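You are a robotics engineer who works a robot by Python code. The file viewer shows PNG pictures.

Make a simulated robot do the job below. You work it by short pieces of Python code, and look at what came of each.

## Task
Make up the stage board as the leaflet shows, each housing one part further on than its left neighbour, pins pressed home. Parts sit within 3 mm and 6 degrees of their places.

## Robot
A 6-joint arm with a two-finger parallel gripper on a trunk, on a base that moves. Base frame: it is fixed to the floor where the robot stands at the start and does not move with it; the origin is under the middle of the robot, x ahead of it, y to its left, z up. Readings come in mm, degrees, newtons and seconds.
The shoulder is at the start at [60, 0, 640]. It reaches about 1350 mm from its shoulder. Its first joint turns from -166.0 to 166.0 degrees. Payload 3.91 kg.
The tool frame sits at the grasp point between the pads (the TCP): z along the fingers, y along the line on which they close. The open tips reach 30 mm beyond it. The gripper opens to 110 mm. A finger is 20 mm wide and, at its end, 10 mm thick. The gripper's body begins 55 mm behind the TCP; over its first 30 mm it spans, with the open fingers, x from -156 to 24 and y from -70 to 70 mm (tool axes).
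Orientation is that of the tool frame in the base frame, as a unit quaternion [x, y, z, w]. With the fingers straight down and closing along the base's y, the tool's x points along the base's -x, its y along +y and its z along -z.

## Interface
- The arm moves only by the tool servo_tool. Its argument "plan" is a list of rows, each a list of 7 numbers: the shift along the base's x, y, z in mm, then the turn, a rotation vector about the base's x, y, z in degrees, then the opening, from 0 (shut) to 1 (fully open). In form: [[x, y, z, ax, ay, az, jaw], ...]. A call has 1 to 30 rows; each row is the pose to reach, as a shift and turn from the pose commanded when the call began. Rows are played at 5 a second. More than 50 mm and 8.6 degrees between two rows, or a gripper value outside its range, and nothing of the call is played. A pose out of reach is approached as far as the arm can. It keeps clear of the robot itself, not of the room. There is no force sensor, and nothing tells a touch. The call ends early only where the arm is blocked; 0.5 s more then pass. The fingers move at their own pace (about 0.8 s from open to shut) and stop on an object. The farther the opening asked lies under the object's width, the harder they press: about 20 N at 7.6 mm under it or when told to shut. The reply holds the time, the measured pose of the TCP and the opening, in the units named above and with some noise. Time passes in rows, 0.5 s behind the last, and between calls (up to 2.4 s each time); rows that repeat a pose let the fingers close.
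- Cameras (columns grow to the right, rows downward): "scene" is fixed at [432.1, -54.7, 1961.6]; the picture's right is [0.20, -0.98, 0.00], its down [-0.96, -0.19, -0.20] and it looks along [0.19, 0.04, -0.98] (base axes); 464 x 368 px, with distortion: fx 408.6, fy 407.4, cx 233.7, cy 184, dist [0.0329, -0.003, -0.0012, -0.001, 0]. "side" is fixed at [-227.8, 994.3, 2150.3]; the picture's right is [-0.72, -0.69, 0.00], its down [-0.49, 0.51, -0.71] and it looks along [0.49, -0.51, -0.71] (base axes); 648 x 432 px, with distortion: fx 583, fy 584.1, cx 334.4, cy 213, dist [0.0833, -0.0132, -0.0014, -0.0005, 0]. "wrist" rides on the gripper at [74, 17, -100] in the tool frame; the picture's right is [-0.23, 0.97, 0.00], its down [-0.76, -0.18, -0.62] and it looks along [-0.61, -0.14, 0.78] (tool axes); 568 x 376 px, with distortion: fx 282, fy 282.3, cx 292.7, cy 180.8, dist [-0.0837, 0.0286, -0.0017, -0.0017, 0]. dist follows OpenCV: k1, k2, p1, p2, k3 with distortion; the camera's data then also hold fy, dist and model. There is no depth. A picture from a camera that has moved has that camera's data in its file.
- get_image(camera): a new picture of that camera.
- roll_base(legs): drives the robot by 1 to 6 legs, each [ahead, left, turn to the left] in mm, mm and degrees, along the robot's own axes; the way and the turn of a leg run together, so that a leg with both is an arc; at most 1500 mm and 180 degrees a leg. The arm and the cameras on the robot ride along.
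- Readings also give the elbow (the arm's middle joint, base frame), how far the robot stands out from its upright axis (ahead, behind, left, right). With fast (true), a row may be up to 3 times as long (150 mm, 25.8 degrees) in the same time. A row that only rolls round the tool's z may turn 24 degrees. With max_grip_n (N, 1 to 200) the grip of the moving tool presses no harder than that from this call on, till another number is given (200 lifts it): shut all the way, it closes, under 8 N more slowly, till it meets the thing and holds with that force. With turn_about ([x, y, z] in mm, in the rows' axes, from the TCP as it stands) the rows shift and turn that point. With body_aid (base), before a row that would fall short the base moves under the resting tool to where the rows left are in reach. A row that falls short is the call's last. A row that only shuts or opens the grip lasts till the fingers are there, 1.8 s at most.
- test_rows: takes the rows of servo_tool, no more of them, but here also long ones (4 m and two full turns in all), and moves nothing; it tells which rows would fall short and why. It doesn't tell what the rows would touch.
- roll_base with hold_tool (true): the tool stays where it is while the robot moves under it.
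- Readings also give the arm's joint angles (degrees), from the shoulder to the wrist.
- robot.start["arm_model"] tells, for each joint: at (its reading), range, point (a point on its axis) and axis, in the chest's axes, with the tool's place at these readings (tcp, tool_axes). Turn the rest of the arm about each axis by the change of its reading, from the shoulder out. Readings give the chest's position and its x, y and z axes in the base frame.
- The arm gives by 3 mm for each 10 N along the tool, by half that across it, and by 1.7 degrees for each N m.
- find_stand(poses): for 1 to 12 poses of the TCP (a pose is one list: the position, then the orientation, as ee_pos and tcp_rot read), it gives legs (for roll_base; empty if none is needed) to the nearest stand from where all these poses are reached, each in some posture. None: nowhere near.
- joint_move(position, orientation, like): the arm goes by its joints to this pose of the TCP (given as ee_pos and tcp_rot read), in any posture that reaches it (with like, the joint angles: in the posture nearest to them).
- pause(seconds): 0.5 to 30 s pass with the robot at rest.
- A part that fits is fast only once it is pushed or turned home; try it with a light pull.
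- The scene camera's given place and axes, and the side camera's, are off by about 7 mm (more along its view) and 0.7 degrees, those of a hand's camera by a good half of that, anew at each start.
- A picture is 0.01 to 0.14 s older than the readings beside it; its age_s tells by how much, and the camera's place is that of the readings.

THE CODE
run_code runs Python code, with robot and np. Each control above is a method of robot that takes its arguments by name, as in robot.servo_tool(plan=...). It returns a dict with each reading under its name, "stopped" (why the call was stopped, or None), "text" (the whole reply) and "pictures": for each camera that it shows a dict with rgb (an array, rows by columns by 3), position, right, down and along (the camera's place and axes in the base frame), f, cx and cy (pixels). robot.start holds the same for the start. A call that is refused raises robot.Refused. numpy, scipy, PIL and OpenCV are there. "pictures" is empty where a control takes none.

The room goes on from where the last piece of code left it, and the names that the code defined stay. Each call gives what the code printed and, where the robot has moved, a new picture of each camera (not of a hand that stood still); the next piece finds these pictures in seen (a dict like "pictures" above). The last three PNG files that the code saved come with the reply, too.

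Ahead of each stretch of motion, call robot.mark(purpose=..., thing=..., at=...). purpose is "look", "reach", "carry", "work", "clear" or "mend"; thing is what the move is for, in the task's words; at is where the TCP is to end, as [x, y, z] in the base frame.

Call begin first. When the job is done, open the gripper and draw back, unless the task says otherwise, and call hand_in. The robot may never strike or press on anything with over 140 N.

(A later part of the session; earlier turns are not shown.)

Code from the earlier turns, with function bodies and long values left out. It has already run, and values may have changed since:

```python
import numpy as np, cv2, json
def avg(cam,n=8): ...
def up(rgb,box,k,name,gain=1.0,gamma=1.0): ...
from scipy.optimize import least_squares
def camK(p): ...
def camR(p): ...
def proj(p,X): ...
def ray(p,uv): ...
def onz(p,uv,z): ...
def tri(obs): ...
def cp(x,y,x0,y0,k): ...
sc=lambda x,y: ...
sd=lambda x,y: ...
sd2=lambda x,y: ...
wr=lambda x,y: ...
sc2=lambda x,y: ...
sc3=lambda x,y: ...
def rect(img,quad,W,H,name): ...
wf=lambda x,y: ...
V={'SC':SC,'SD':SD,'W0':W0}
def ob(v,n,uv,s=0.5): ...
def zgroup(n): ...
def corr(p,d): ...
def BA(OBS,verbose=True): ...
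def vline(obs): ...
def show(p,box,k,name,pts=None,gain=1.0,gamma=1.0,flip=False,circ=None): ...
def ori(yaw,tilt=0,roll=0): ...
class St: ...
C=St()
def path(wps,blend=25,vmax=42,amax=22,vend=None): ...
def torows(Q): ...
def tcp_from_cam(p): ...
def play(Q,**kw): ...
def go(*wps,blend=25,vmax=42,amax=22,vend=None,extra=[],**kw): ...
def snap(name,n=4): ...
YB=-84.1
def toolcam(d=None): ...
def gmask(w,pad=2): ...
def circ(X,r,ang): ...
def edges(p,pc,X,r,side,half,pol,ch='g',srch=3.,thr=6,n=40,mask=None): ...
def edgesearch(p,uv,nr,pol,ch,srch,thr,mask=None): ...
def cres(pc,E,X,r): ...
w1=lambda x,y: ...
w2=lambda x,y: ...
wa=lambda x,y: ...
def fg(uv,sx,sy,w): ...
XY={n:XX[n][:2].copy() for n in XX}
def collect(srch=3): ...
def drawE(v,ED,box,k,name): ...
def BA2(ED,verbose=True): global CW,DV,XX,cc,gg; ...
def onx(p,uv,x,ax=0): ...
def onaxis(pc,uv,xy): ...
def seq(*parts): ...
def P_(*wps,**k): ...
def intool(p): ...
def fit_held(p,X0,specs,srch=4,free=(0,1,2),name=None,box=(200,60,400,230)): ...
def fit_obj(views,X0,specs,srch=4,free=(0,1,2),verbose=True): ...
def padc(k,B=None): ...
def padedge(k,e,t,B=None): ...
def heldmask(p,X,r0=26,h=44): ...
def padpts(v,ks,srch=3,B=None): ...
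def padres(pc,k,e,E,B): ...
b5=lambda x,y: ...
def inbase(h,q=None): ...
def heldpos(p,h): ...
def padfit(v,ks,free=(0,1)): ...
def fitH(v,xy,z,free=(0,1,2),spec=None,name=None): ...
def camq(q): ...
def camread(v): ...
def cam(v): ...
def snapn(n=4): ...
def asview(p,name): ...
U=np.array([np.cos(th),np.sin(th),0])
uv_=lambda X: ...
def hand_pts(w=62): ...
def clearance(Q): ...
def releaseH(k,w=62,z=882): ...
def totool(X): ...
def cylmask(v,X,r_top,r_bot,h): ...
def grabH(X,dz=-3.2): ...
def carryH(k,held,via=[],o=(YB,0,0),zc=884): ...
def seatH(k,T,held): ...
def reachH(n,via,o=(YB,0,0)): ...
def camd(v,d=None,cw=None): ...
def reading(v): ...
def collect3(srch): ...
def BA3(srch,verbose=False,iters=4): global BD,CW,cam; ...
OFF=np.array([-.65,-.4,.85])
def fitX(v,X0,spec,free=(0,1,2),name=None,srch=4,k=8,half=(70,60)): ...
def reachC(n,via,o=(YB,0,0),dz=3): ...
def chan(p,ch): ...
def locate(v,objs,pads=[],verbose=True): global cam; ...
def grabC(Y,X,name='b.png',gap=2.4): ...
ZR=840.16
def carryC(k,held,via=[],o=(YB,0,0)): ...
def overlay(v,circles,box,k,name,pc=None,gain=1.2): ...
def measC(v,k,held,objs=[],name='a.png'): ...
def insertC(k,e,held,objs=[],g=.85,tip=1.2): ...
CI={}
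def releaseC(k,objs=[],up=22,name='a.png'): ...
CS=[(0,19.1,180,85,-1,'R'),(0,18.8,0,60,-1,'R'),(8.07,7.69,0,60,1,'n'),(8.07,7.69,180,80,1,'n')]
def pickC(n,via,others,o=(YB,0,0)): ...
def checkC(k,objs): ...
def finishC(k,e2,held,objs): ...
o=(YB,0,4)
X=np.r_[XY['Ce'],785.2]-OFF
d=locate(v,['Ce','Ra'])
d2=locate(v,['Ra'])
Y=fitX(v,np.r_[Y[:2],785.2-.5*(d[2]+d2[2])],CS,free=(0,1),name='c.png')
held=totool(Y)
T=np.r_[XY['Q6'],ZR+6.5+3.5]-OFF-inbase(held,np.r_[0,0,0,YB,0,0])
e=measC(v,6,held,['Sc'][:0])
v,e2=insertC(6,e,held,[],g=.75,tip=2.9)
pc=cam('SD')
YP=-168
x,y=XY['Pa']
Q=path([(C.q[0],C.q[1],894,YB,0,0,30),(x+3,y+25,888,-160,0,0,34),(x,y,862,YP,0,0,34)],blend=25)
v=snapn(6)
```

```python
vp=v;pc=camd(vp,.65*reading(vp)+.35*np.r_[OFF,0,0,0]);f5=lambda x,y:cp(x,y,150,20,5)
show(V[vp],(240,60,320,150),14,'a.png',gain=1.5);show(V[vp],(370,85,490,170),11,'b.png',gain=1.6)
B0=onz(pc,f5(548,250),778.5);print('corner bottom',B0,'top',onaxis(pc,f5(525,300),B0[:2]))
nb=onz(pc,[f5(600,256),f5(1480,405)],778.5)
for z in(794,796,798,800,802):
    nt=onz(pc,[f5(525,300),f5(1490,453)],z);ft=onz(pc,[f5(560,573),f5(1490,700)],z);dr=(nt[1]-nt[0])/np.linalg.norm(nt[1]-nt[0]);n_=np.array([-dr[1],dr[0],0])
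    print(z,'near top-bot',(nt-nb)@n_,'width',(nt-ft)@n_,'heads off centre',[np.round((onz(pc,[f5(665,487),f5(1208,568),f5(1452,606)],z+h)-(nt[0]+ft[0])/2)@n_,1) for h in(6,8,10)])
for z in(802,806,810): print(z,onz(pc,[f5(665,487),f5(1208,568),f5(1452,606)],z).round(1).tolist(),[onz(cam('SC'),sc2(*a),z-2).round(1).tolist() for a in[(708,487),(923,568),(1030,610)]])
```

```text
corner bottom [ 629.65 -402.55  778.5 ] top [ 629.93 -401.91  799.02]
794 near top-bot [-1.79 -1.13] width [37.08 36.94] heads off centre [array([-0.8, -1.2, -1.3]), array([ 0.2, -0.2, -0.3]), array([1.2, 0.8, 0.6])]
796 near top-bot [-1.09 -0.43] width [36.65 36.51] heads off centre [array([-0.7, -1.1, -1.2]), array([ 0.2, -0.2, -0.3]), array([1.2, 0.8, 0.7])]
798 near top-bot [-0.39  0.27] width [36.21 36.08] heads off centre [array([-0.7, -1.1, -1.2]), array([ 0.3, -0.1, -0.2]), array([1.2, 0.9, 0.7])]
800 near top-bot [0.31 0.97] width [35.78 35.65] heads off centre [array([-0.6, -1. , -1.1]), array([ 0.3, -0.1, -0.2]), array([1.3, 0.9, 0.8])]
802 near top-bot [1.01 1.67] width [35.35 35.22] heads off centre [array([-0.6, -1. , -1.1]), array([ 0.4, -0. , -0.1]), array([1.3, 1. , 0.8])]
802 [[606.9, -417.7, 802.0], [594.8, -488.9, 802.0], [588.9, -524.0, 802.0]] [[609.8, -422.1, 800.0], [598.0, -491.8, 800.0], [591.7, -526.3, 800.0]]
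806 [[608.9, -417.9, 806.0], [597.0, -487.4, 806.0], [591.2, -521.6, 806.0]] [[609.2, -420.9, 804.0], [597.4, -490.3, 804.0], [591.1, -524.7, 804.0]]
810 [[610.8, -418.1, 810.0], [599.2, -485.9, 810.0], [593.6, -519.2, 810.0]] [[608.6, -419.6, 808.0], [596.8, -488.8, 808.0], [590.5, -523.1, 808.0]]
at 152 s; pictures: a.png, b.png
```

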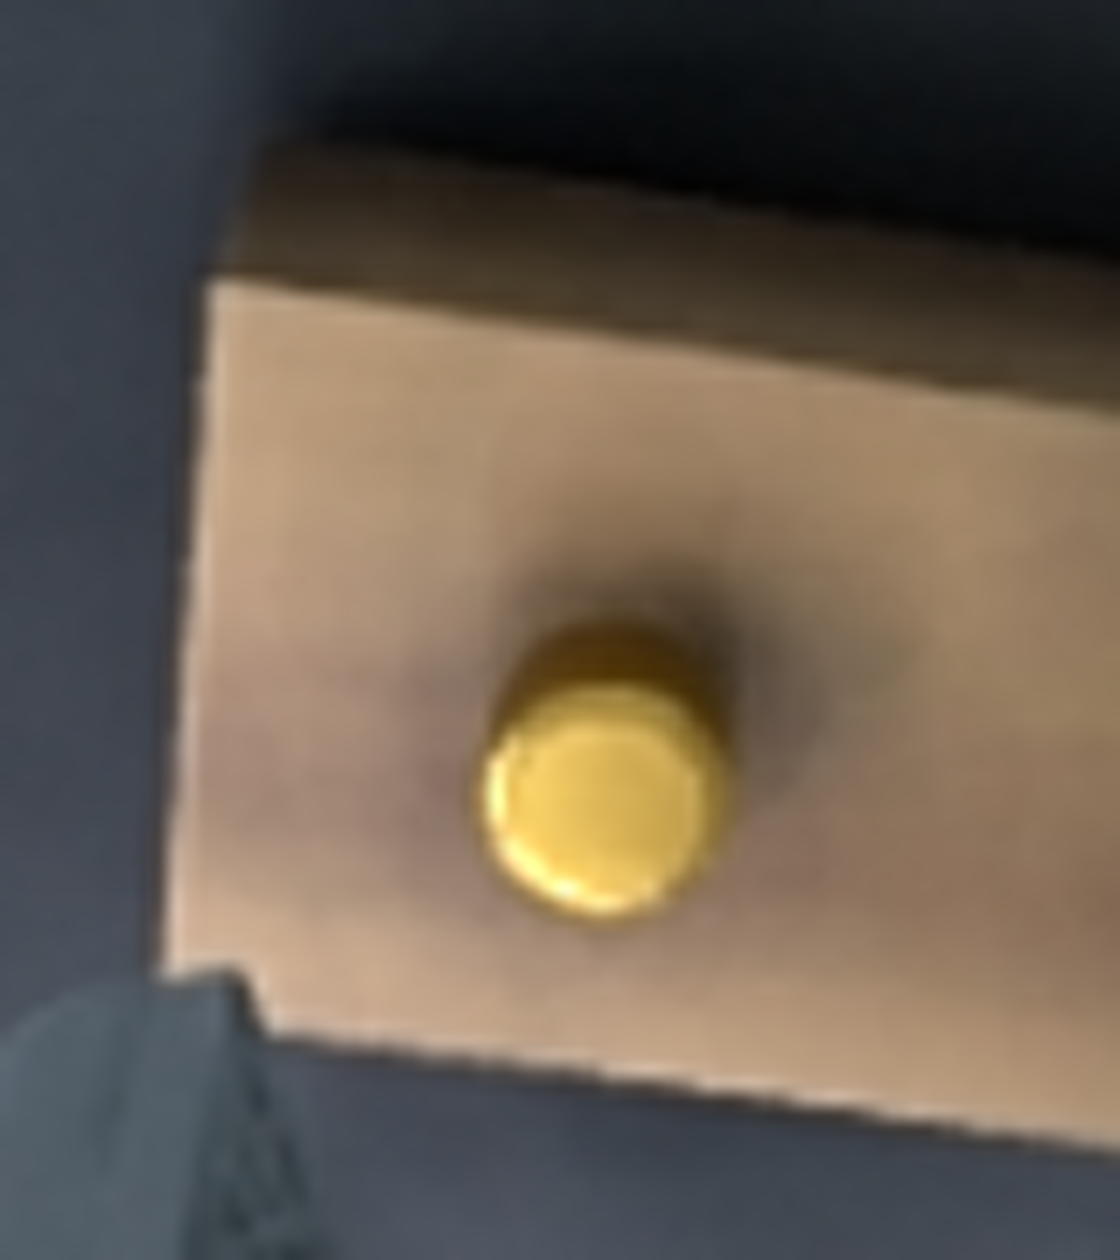

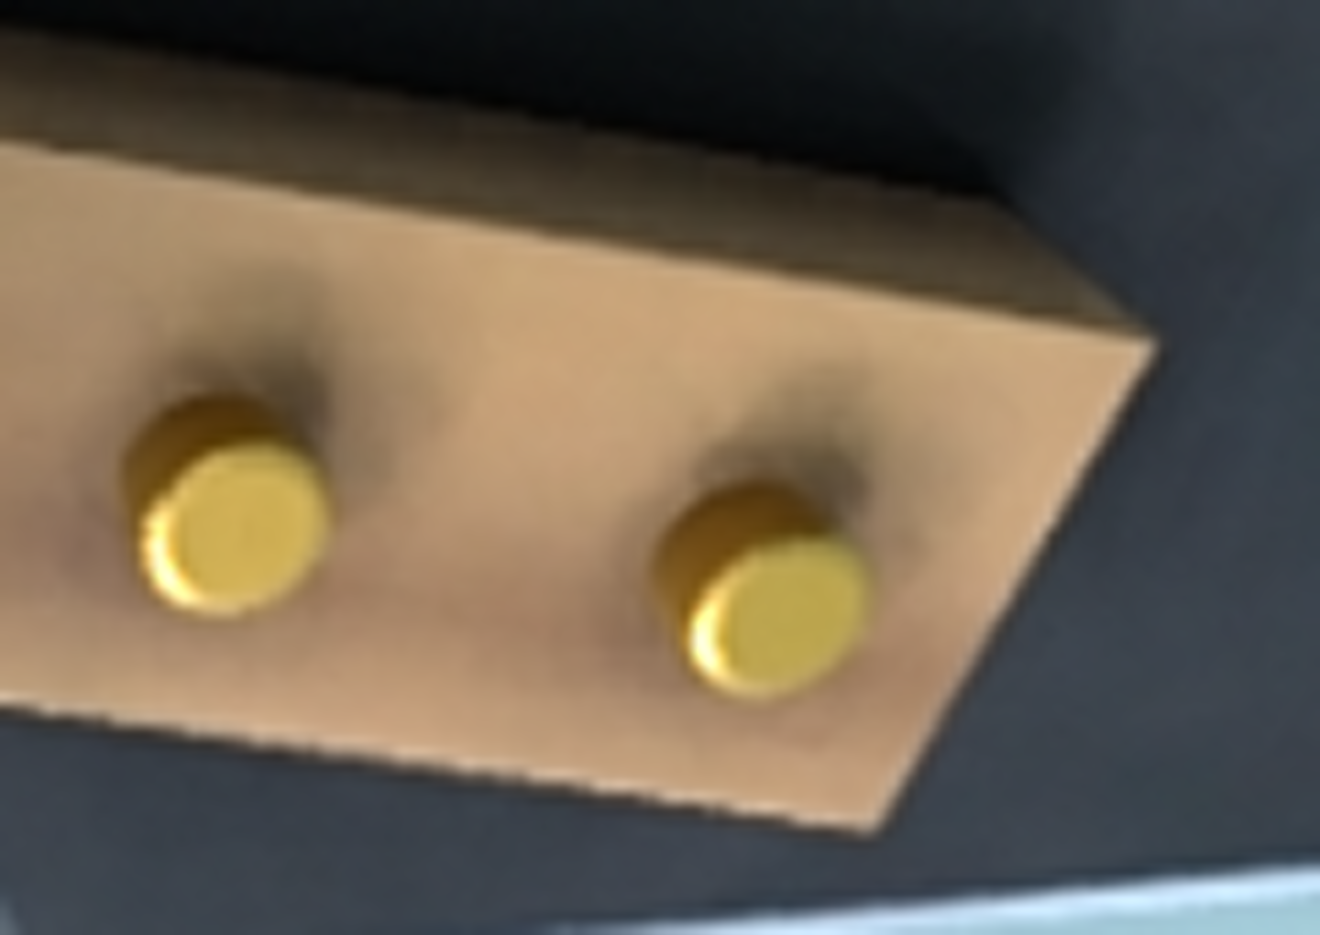

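```python
dp=.65*reading(vp)+.35*np.r_[OFF,0,0,0]
_chan2=chan
def chan(p,ch):
    if ch=='s':
        a=p['f32'];return 200*((a[...,0]+a[...,1])/2-a[...,2])/((a[...,0]+a[...,1])/2+a[...,2]+10)
    return _chan2(p,ch)
PS=[(-.7,5.55,180,95,-1,'Y'),(-8,5.55,0,70,-1,'s')]
ZP=806.5
for n,a in zip(('Pa','Pc','Pd'),[(665,487),(1208,568),(1452,606)]):
    X,E=fit_obj([(V[vp],pc)],onz(pc,f5(*a),ZP),PS,2,(0,1));XY[n]=X[:2]
XY['Pb']=(XY['Pa']+XY['Pc'])/2
X=np.r_[XY['Pa'],ZP]-.5*(OFF+dp[:3])
go((X[0],X[1],850,YP,0,0,24),(X[0],X[1],X[2]-6.3+30+3.5,YP,0,0,22),vend=8);v=snapn(6)
d=.65*reading(v)+.35*np.r_[OFF,0,0,0]
Y=fitX(v,np.r_[XY['Pa'],ZP]-d[:3],PS,free=(0,1),name='a.png',srch=3,k=10,half=(60,50));print(Y-X)
show(V[v],(200,40,520,220),4.5,'b.png',gain=1.4);
```

```text
fit [ 608.52 -418.16  806.5 ] n [40, 40] med 0.51 per [-0.75, -0.24]
fit [ 596.81 -487.64  806.5 ] n [40, 39] med 0.39 per [-0.94, -0.25]
fit [ 591.   -522.43  806.5 ] n [40, 40] med 0.44 per [-0.81, -0.25]
t 152.9 n 3 cmd [ 609.02 -417.18  832.62 -168.      0.      0.  ] ee-cmd [-0.12 -0.92 -0.02] cam-cmd [-1.05 -0.39 -0.08] rot [0.2  0.18 0.04] w 22.1 stop None
fit [ 610.39 -417.15  806.25] n [26, 24] med 0.31 per [-0.18, -0.21]
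[1.37 0.03 0.83]
at 153 s; pictures: scene, wrist, side, a.png, b.png
```

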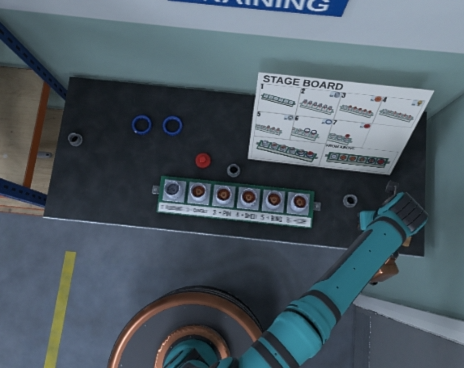

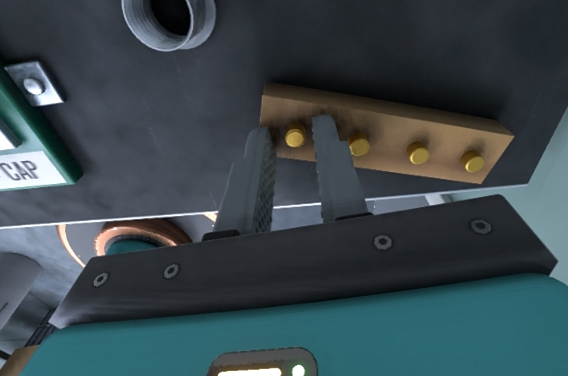

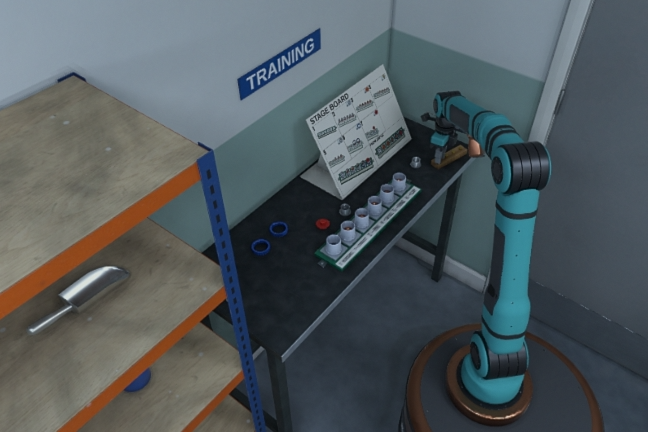

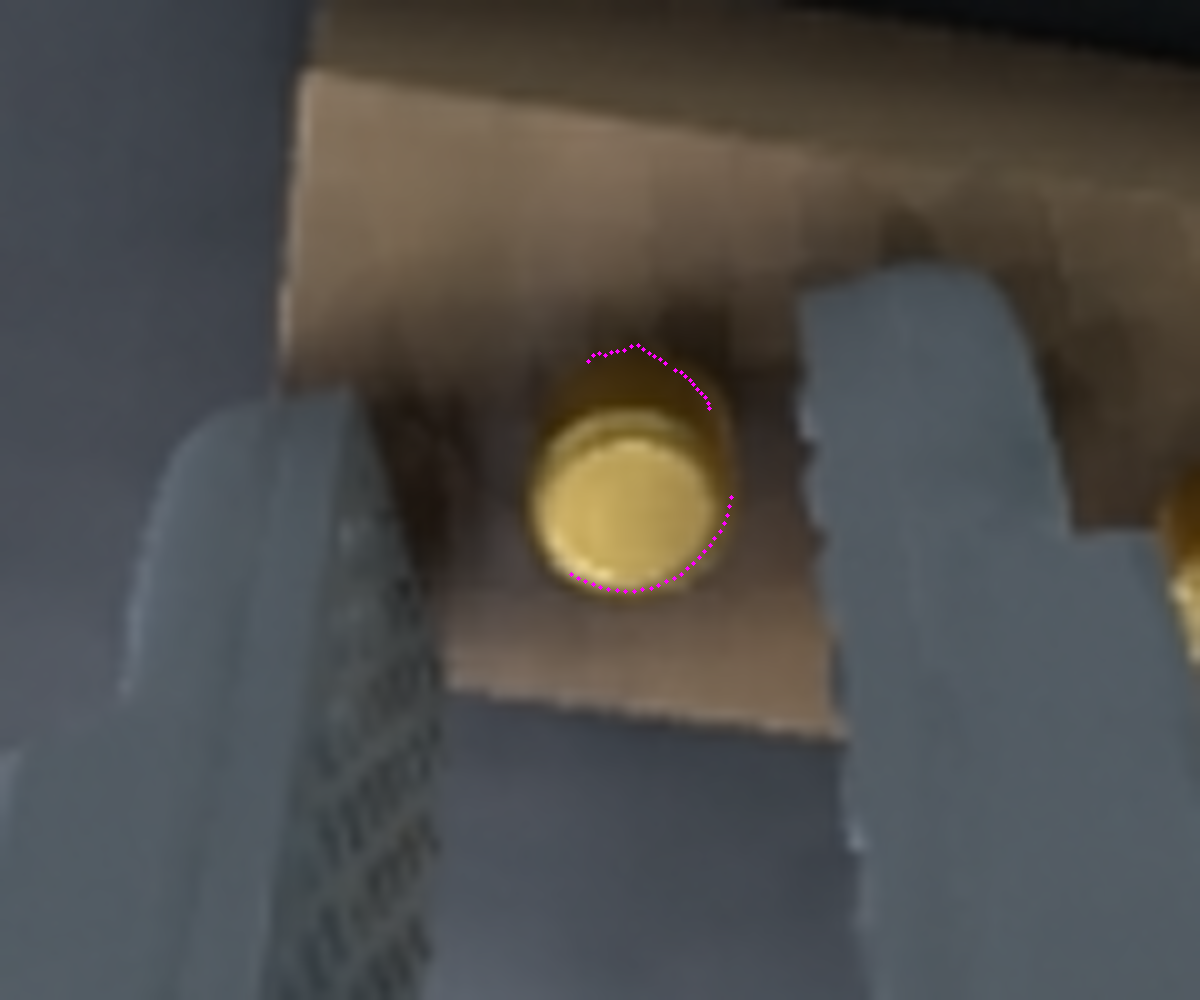

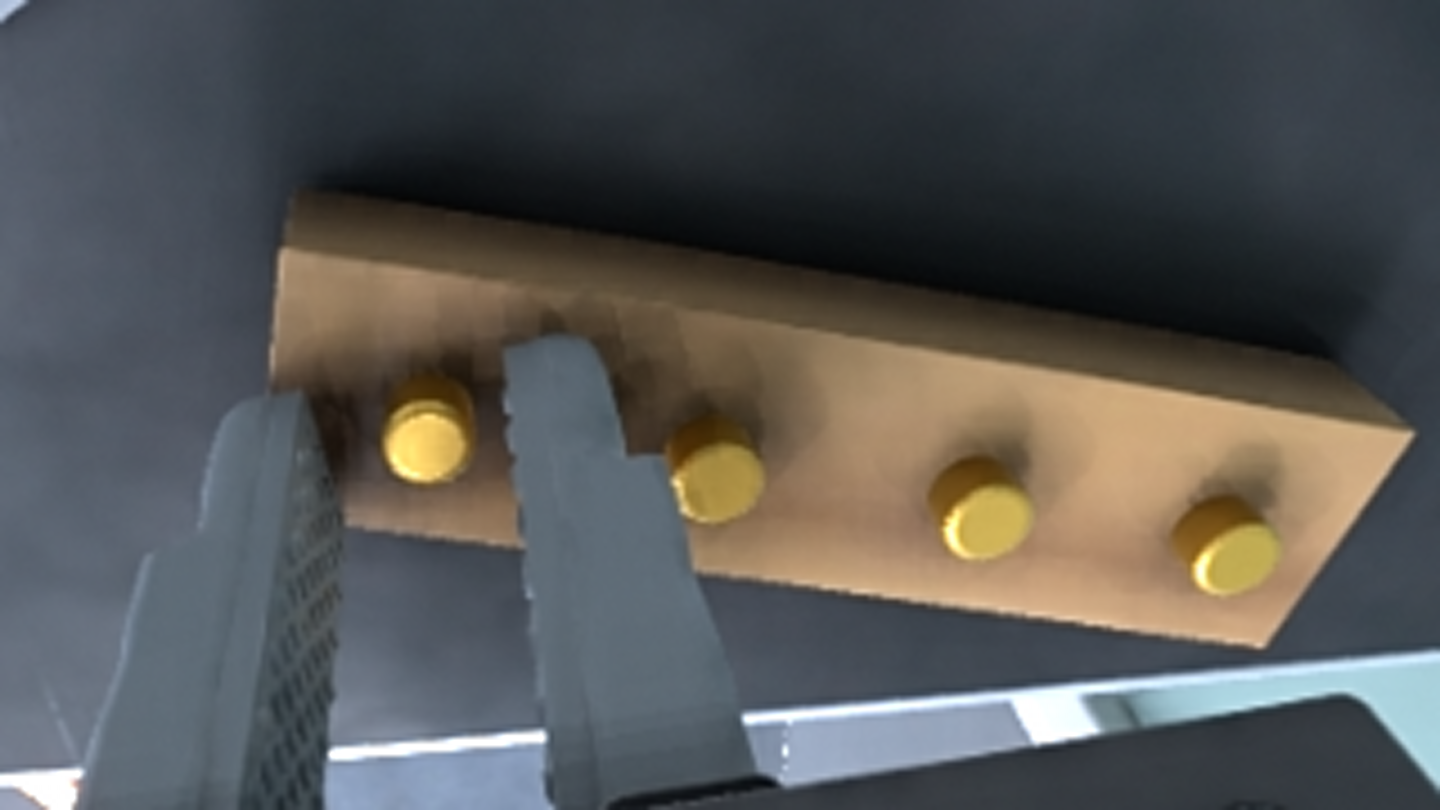

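```python
vq=v;g45=lambda x,y:cp(x,y,200,40,4.5);a14=lambda x,y:cp(x,y,240,60,14);b11=lambda x,y:cp(x,y,370,85,11)
PB={vp:{'nlT':a14(207,280),'nlB':a14(265,143),'nrT':b11(1160,340),'nrB':b11(990,197),'frT':b11(878,835),'Pa':a14(603,812),'Pc':b11(243,530),'Pd':b11(787,619)},
    vq:{'nlT':g45(283,247),'nlB':g45(295,191),'nrT':g45(1415,430),'nrB':g45(1322,354),'frT':g45(1267,648),'Pa':g45(426,447),'Pb':g45(718,484),'Pc':g45(990,524),'Pd':g45(1238,561)}}
def blk(b):
    x,y,a,L,Wd,H,hp=b[:7];a=np.radians(a);e1=np.array([np.cos(a),np.sin(a),0]);e2=np.array([-e1[1],e1[0],0]);c=np.array([x,y,778.5]);z=np.array([0,0,1.])
    D={'nlT':c-e1*L/2+e2*Wd/2+z*H,'nlB':c-e1*L/2+e2*Wd/2,'nrT':c+e1*L/2+e2*Wd/2+z*H,'nrB':c+e1*L/2+e2*Wd/2,'frT':c+e1*L/2-e2*Wd/2+z*H}
    for i,n in enumerate('abcd'): D['P'+n]=c+e1*(i-1.5)*b[7]+z*(H+hp)
    return D
def f(x):
    D=blk(x[:8]);r=[]
    for i,vv in enumerate((vp,vq)):
        dd=x[8+6*i:14+6*i];pc_=camd(vv,dd)
        for n,uv in PB[vv].items(): r+=list((proj(pc_,D[n])[0]-uv)/.5)
        r+=list((dd-(.65*reading(vv)+.35*np.r_[OFF,0,0,0]))/[.6,.6,.6,.1,.1,.1])
    return np.array(r)
S=least_squares(f,np.r_[600,-470,-99.5,141,36,20,8,35.3,np.zeros(12)]);BLK=S.x[:8];print(S.x,np.sqrt(np.diag(np.linalg.inv(S.jac.T@S.jac)))[:8]);print(np.round(S.fun,1));D=blk(BLK);print({n:D[n] for n in D if n[0]=='P'})
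dq=S.x[14:20]
```

```text
[ 600.93 -469.81  -99.42  142.85   35.52   21.04    7.69   34.89   -0.24   -1.74    0.91    0.05    0.      0.02   -1.02   -0.23    0.71    0.09    0.08
    0.02] [0.52 0.47 0.11 0.48 0.31 0.34 0.31 0.16]
[ 0.8  0.9 -0.2 -1.  -0.5 -0.   0.8  0.   0.1 -0.7 -0.  -0.3 -0.6  0.8 -0.1 -0.2  0.2 -0.3 -0.7 -0.  -0.3  0.  -0.9  1.7  0.7 -1.7  0.2 -0.   0.9  0.5 -1.
 -0.4  0.3 -0.4 -0.4  0.8 -0.5  0.   0.7 -0.4 -0.2  0.3  0.8 -0.4 -0.3 -0. ]
{'Pa': array([ 609.5 , -418.17,  807.23]), 'Pb': array([ 603.79, -452.6 ,  807.23]), 'Pc': array([ 598.08, -487.02,  807.23]), 'Pd': array([ 592.37, -521.44,  807.23])}
at 153 s; pictures: none, as the robot has not moved
```

```python
ZP=807.23
for n in 'abcd': XY['P'+n]=D['P'+n][:2].copy()
Y=onz(camd(vq,np.r_[0,0,0,dq[3:]]),g45(426,447),ZP-dq[2]);print(Y,D['Pa']-dq[:3])
X=np.r_[XY['Pa'],ZP]-OFF;T=X+.8*(Y-X)+[0,0,30-5.7]
play(seq(P_((*T,YP,0,0,20),amax=3),('jaw',0)));v=snapn(6);vg=v
show(V[v],(240,80,350,180),10,'b.png',gain=1.6)
robot.mark(purpose='carry',thing='pin',at=[607,0,854])
x,y=C.q[:2];H3=np.r_[CI[3],0]-OFF
Q=path([(x,y,T[2]+48,YP,0,0,0),(x+1,y+70,905,YP,0,0,0),(H3[0],H3[1],908,YP,0,0,0),(H3[0],H3[1],897,YP,0,0,0)],blend=18,vend=10);print(clearance(Q),robot.test_rows(plan=torows(Q))['text']);play(Q);v=snapn(6)
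show(V[v],(230,40,360,180),8,'a.png',gain=1.4);
```

```text
[ 610.41 -417.87  806.52] [ 610.53 -417.95  806.51]
t 153.7 n 2 cmd [ 610.35 -417.85  830.79 -168.      0.      0.  ] ee-cmd [-0.95 -0.15 -0.09] cam-cmd [ 0.6  -0.67  0.98] rot [-0.23  0.13  0.04] w 9.9 stop None
{'wall': 237, 'rack': 505, 'rwall': 120, 'leaf': 135} every row is in reach
t 157.9 n 15 cmd [ 607.61    0.6   897.   -168.      0.      0.  ] ee-cmd [-1.61  0.7   0.6 ] cam-cmd [-2.63  0.7   1.88] rot [-0.24  0.06  0.02] w 9.9 stop None
at 158 s; pictures: scene, wrist, side, b.png, a.png
```

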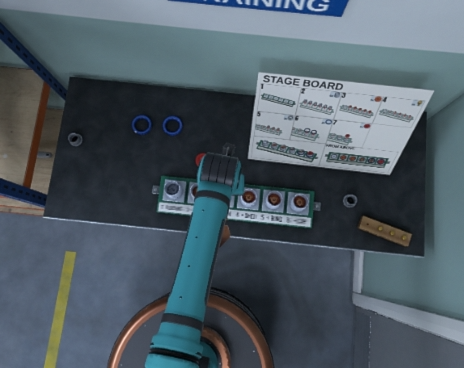

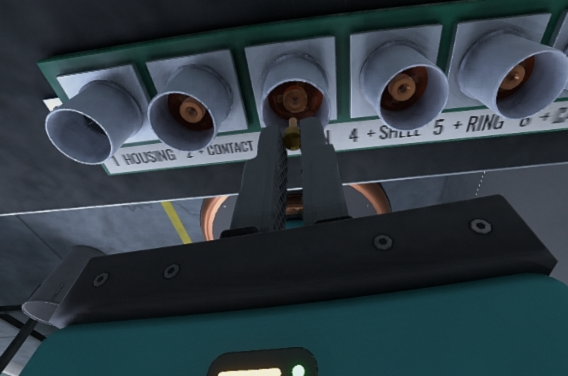

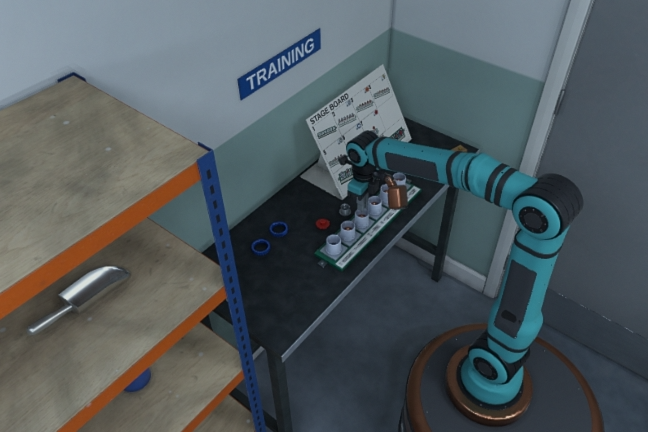

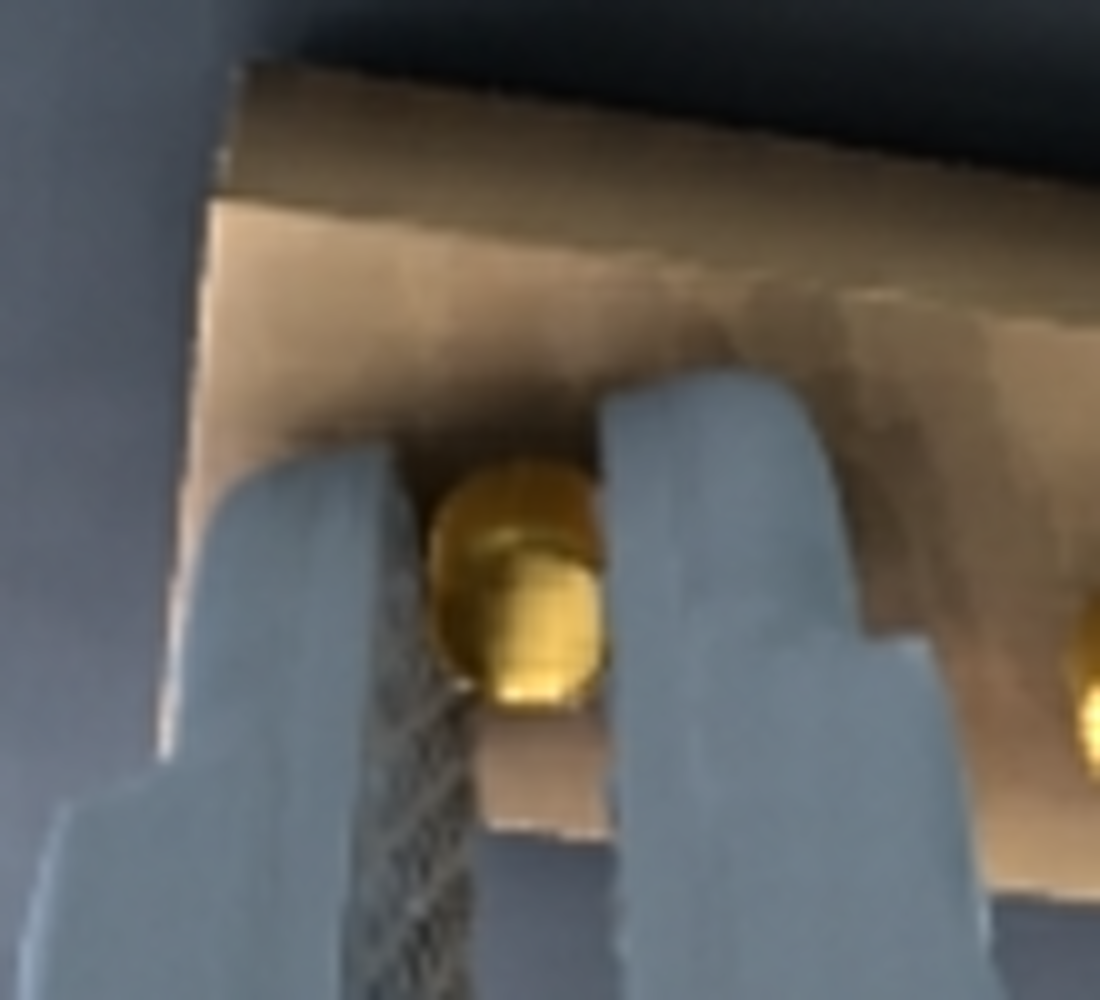

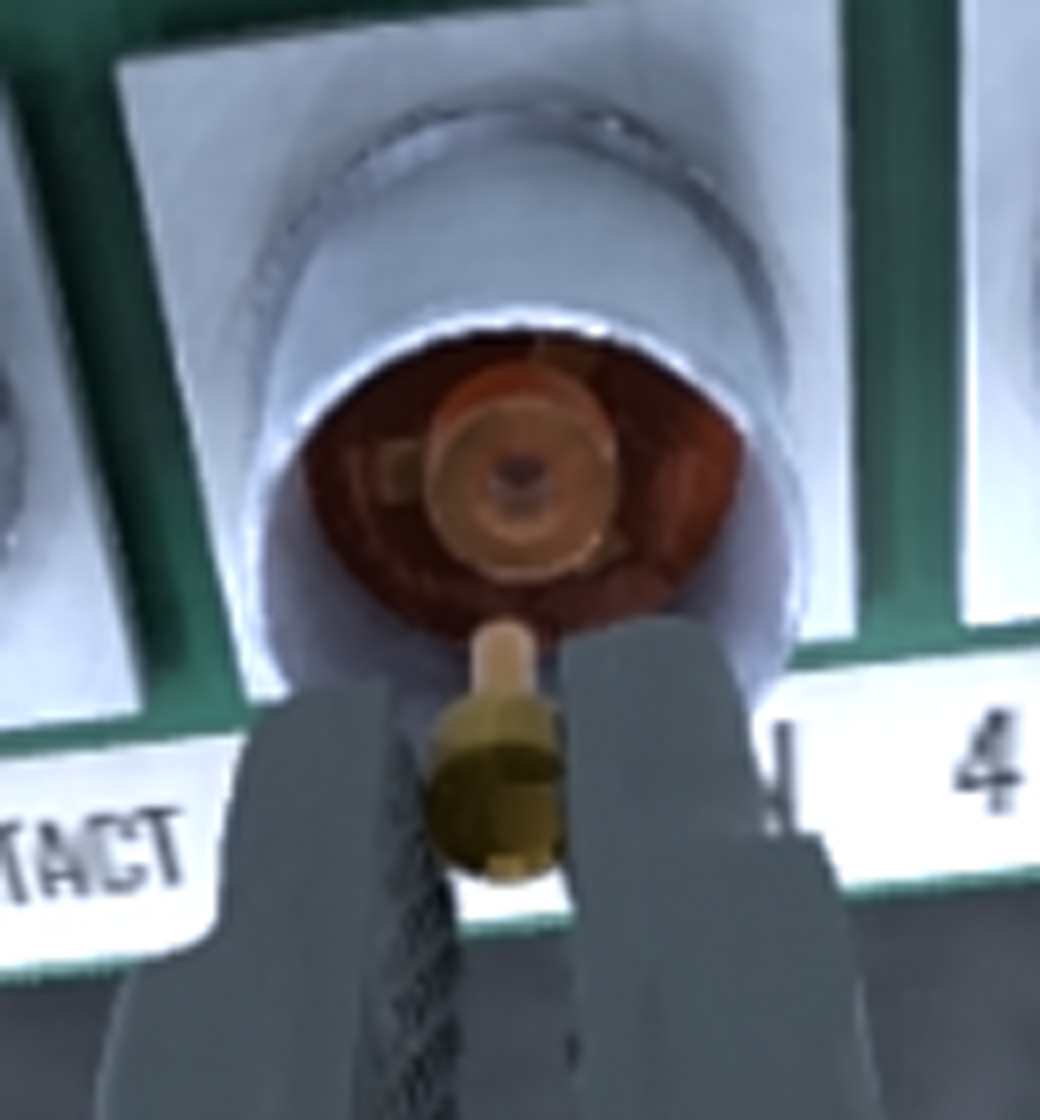

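```python
vh=v;a8=lambda x,y:cp(x,y,230,40,8);b10=lambda x,y:cp(x,y,240,80,10)
def blockloc(v,pts):
    D=blk(BLK);m=.65*reading(v)+.35*np.r_[OFF,0,0,0]
    def f(d): pc=camd(v,d);return np.r_[np.concatenate([(proj(pc,D[n])[0]-uv)/.5 for n,uv in pts.items()]),(d-m)/[.6,.6,.6,.1,.1,.1]]
    S=least_squares(f,m);return S.x
def cornerfind(v,n,d):
    uv=proj(camd(v,d),blk(BLK)[n]).astype(np.float32).reshape(1,1,2);g=np.ascontiguousarray(V[v]['f32'][...,0]-V[v]['f32'][...,2]*.8).astype(np.float32)
    return cv2.cornerSubPix(g,uv.copy(),(4,4),(-1,-1),(3,40,.01))[0,0].astype(float)
for vv in(vp,vq): print({n:np.round(cornerfind(vv,n,dq if vv==vq else S.x[8:14])-PB[vv][n],2) for n in('nlT','nrT','frT')})
d0=.65*reading(vg)+.35*np.r_[OFF,0,0,0];dg=blockloc(vg,{n:cornerfind(vg,n,d0) for n in('nlT','nrT','frT')});print('grip pose err',dg)
hz=ZP-dg[2]-V[vg]['cmd'][2];print('head top in tool z',hz)
PH=[(-.7,5.5,180,50,1,'B'),(-7.7,5.5,0,45,1,'B')]
Y=fitX(vh,C.q[:3]+[0,0,hz],PH,free=(0,1),srch=3);heldP=totool(Y);print('held',heldP)
pcv=cam(vh);dd=pcv['position'][:2]-Y[:2];dd/=np.linalg.norm(dd)
tip=onaxis(pcv,a8(503,620),Y[:2]+dd*2.0);print('tip',totool(tip),'length under head top',Y[2]-tip[2])
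print('shank width',np.linalg.norm(onz(pcv,a8(472,670),Y[2]-20)-onz(pcv,a8(534,670),Y[2]-20)),'shank centre',totool(onz(pcv,a8(503,655),Y[2]-22)))
d=locate(vh,['Q2','Q4','Q5','Q1'],[1,2,3,4,5]);ZB=ZR-17.8
BB=[(0,7.69,180,120,-1,'G')]
Bc=fitX(vh,np.r_[CI[3],ZB]-d[:3],BB,free=(0,1),srch=2.5);print('boss',Bc+d[:3],CI[3],'pin-boss',Y-Bc)
overlay(vh,[(Bc,7.69,(0,255,0)),(Bc,4.06,(0,255,0)),(Y-[0,0,.7],5.5,(255,0,255)),(Y-[0,0,7.7],5.5,(255,0,255)),(np.r_[Y[:2],tip[2]],2.2,(0,255,255))],(260,75,330,160),13,'a.png',gain=1.6)
```

```text
{'nlT': array([0.08, 0.37]), 'nrT': array([-0.33,  0.4 ]), 'frT': array([-0.4 , -0.39])}
{'nlT': array([-1.23,  1.1 ]), 'nrT': array([-0.01,  0.64]), 'frT': array([-0.99,  0.18])}
grip pose err [-0.4  -0.31  1.   -0.14  0.1   0.02]
head top in tool z -24.56029053231225
fit [607.86  -0.37 872.44] n [14, 22] med 0.37 per [-0.18, -0.25]
held [  0.04  -0.99 -24.56]
tip [  2.3   -0.17 -50.24] length under head top 25.684315269113426
shank width 4.449257901733281 shank centre [  1.33   0.04 -46.56]
locate W65 [-2.09  0.88  1.54 -0.34  0.15 -0.01] reading [-2.63  0.7   1.88 -0.24  0.06  0.02]
fit [608.69  -0.44 820.82] n [39] med 0.14 per [0.13]
boss [606.6    0.44 822.36] [606.96   0.2 ] pin-boss [-0.84  0.07 51.62]
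at 158 s; pictures: a.png
```

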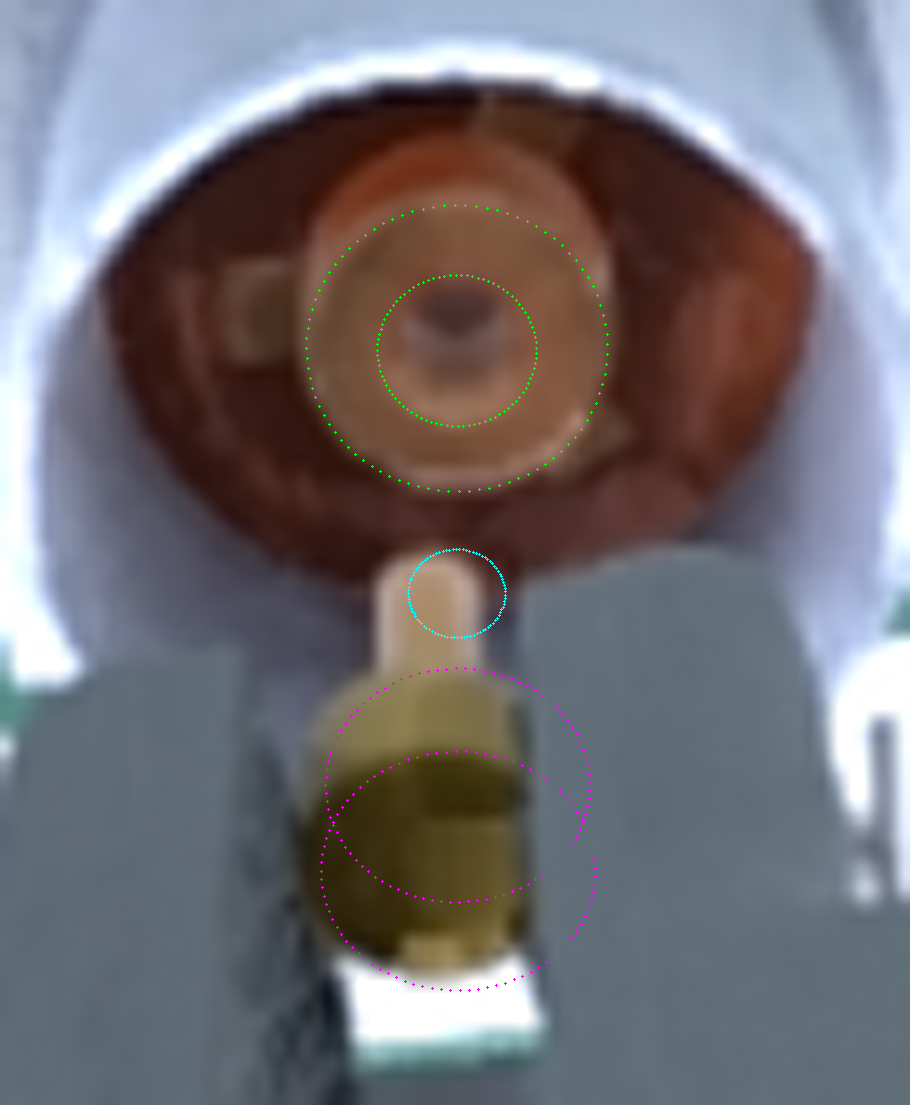

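```python
PH=[(-.9,5.35,180,35,1,'B'),(-7.7,5.35,0,40,1,'B')]
heldP=fit_held(V[vh],[.2,0,hz],PH,srch=2.5,free=(0,));print(heldP)
def measP(v,k,name='a.png',others=None):
    objs=['Q%d'%j for j in range(max(1,k-2),min(6,k+2)+1) if j!=k]
    d=locate(v,objs,list(range(max(1,k-2),min(6,k+2)+1)));Y=C.q[:3]+inbase(heldP)
    Qc=fitX(v,np.r_[XY['Q%d'%k],ZR]-d[:3],[(0,19.87,0,70,1,'g')],free=(0,1),srch=2.5)
    Bc=np.r_[CI[k],ZB]-d[:3];print('pin top - boss',Y-Bc,'pin - rim',Y-Qc,'rim - map',Qc[:2]+d[:2]-XY['Q%d'%k])
    overlay(v,[(Bc,7.69,(0,255,0)),(Qc,19.87,(0,255,0)),(Y-[0,0,.9],5.35,(255,0,255)),(Y-[0,0,7.7],5.35,(255,0,255))],(245,80,345,180),11,name,gain=1.8)
    return Y-Bc,Y-Qc,d
Y=C.q[:3]+inbase(heldP);e=Y-Bc;print(e)
x,y=C.q[:2]-.7*e[:2];z=C.q[2]-(e[2]-25.7-2.5)
go((x,y,z+8,YP,0,0,0),(x,y,z,YP,0,0,0),vend=6);v=snapn(6);e,eq,d=measP(v,3)
```

```text
fit [  0.18   0.   -24.56] n [20, 27] med 0.26 per [-0.14, -0.24]
[  0.18   0.   -24.56]
[-0.91  1.07 51.62]
t 158.9 n 3 cmd [ 608.25   -0.15  873.58 -168.      0.      0.  ] ee-cmd [-1.75 -0.15  2.32] cam-cmd [-0.7   1.07  2.92] rot [-0.31  0.08 -0.01] w 9.9 stop None
locate W66 [-0.9   0.44  1.63 -0.41  0.14 -0.02] reading [-0.7   1.07  2.92 -0.31  0.08 -0.01]
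fit [607.86  -0.1  838.53] n [39] med 0.12 per [-0.02]
pin top - boss [ 0.56  0.12 28.29] pin - rim [ 0.55 -0.01 10.49] rim - map [0.09 0.43]
at 159 s; pictures: scene, wrist, side, a.png
```

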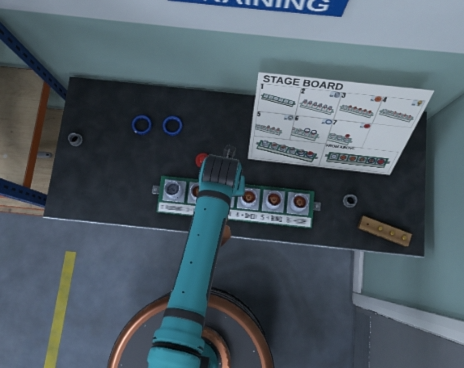

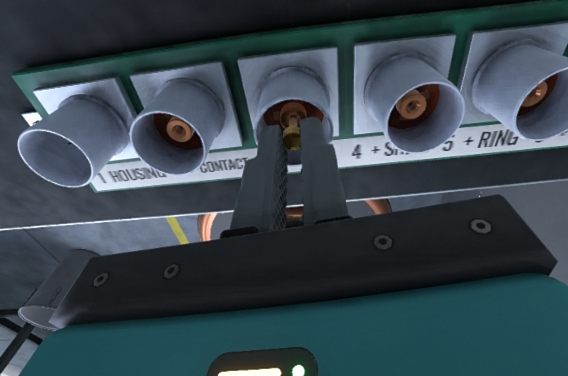

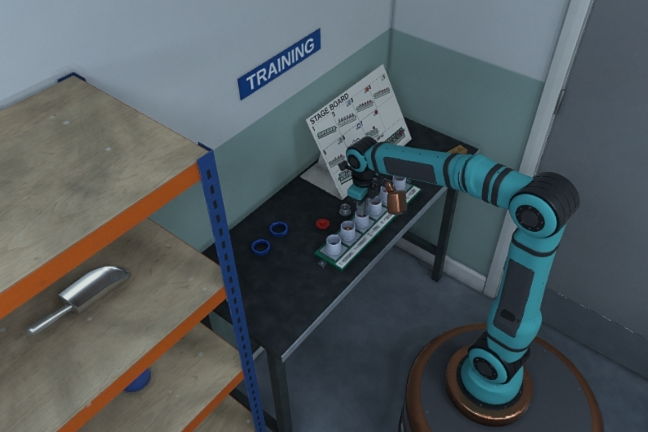

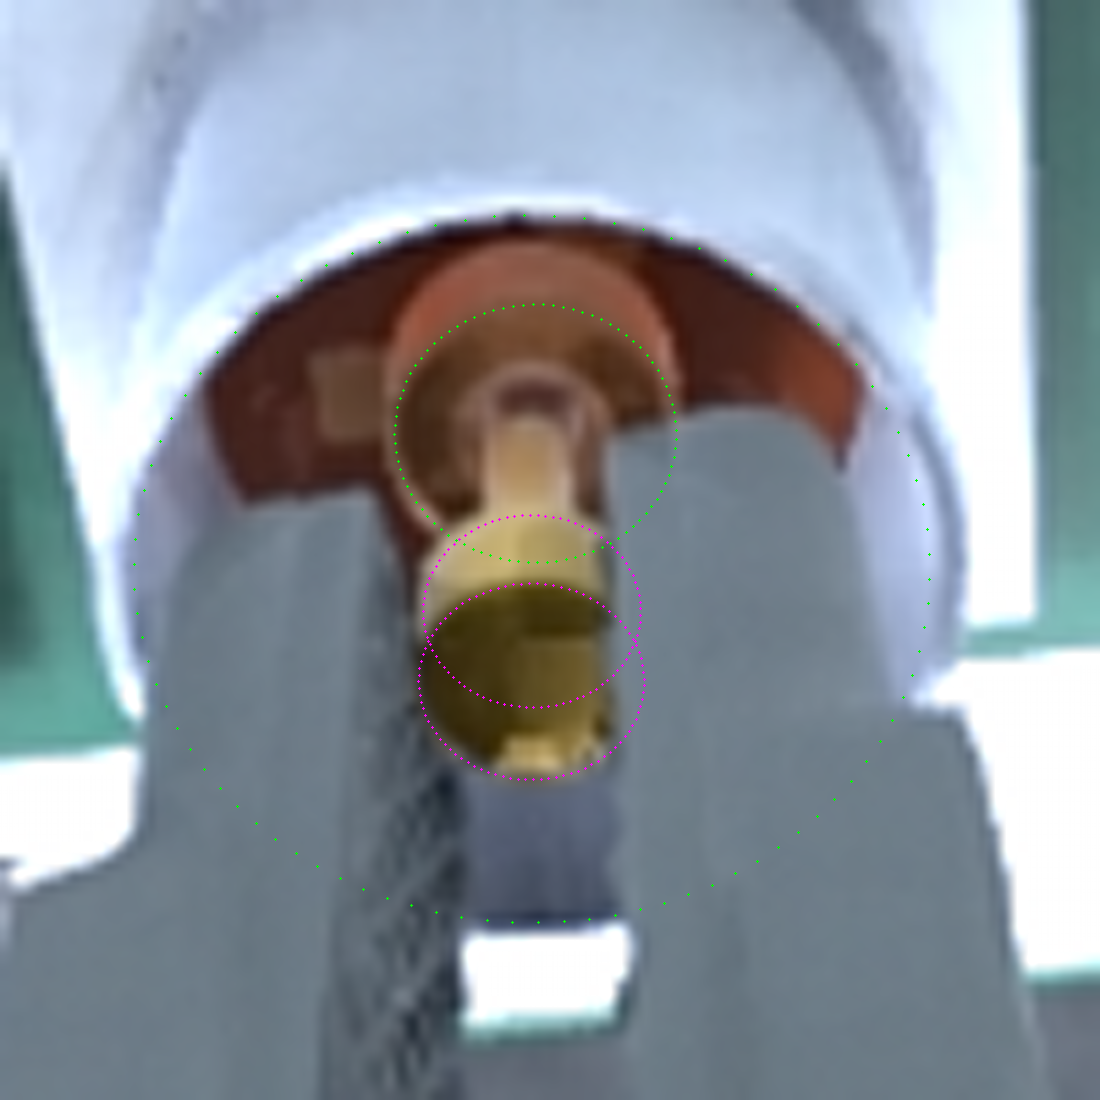

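```python
def pressP(k,e,over=6.5):
    x,y=C.q[:2]-.7*e[:2];z0=C.q[2];zh=z0-(e[2]-7.7)
    robot.mark(purpose='work',thing='pin',at=[round(x),round(y),round(zh)])
    zs=list(z0+(zh-z0)*np.array([.06,.2,.42,.66,.86,1]))+[zh-over*.45,zh-over*.8,zh-over]
    r=play([np.array([x,y,z,YP,0,0,0]) for z in zs]);v=snapn(4);print('home cmd z',zh)
    h=fit_held(V[v],heldP,PH,srch=3,free=(2,));print('slip',h-heldP)
    e,eq,d=measP(v,k,'b.png');return zh,e,d
zh,e,d=pressP(3,e)
```

```text
t 160.8 n 9 cmd [ 607.86   -0.24  846.49 -168.      0.      0.  ] ee-cmd [-2.26 -0.56  7.21] cam-cmd [-2.43  1.13  6.64] rot [-0.24  0.03  0.1 ] w 9.9 stop None
home cmd z 852.9893650427699
fit [  0.18   0.   -24.58] n [20] med 0.12 per [-0.01]
slip [ 0.    0.   -0.02]
locate W67 [-1.07  0.09  7.22 -0.35  0.07 -0.02] reading [-2.43  1.13  6.64 -0.24  0.03  0.1 ]
fit [608.35   0.11 832.94] n [16] med 0.13 per [0.06]
pin top - boss [-0.   -0.31  6.79] pin - rim [ -0.32  -0.31 -11.01] rim - map [0.4  0.29]
at 161 s; pictures: scene, wrist, side, b.png
```

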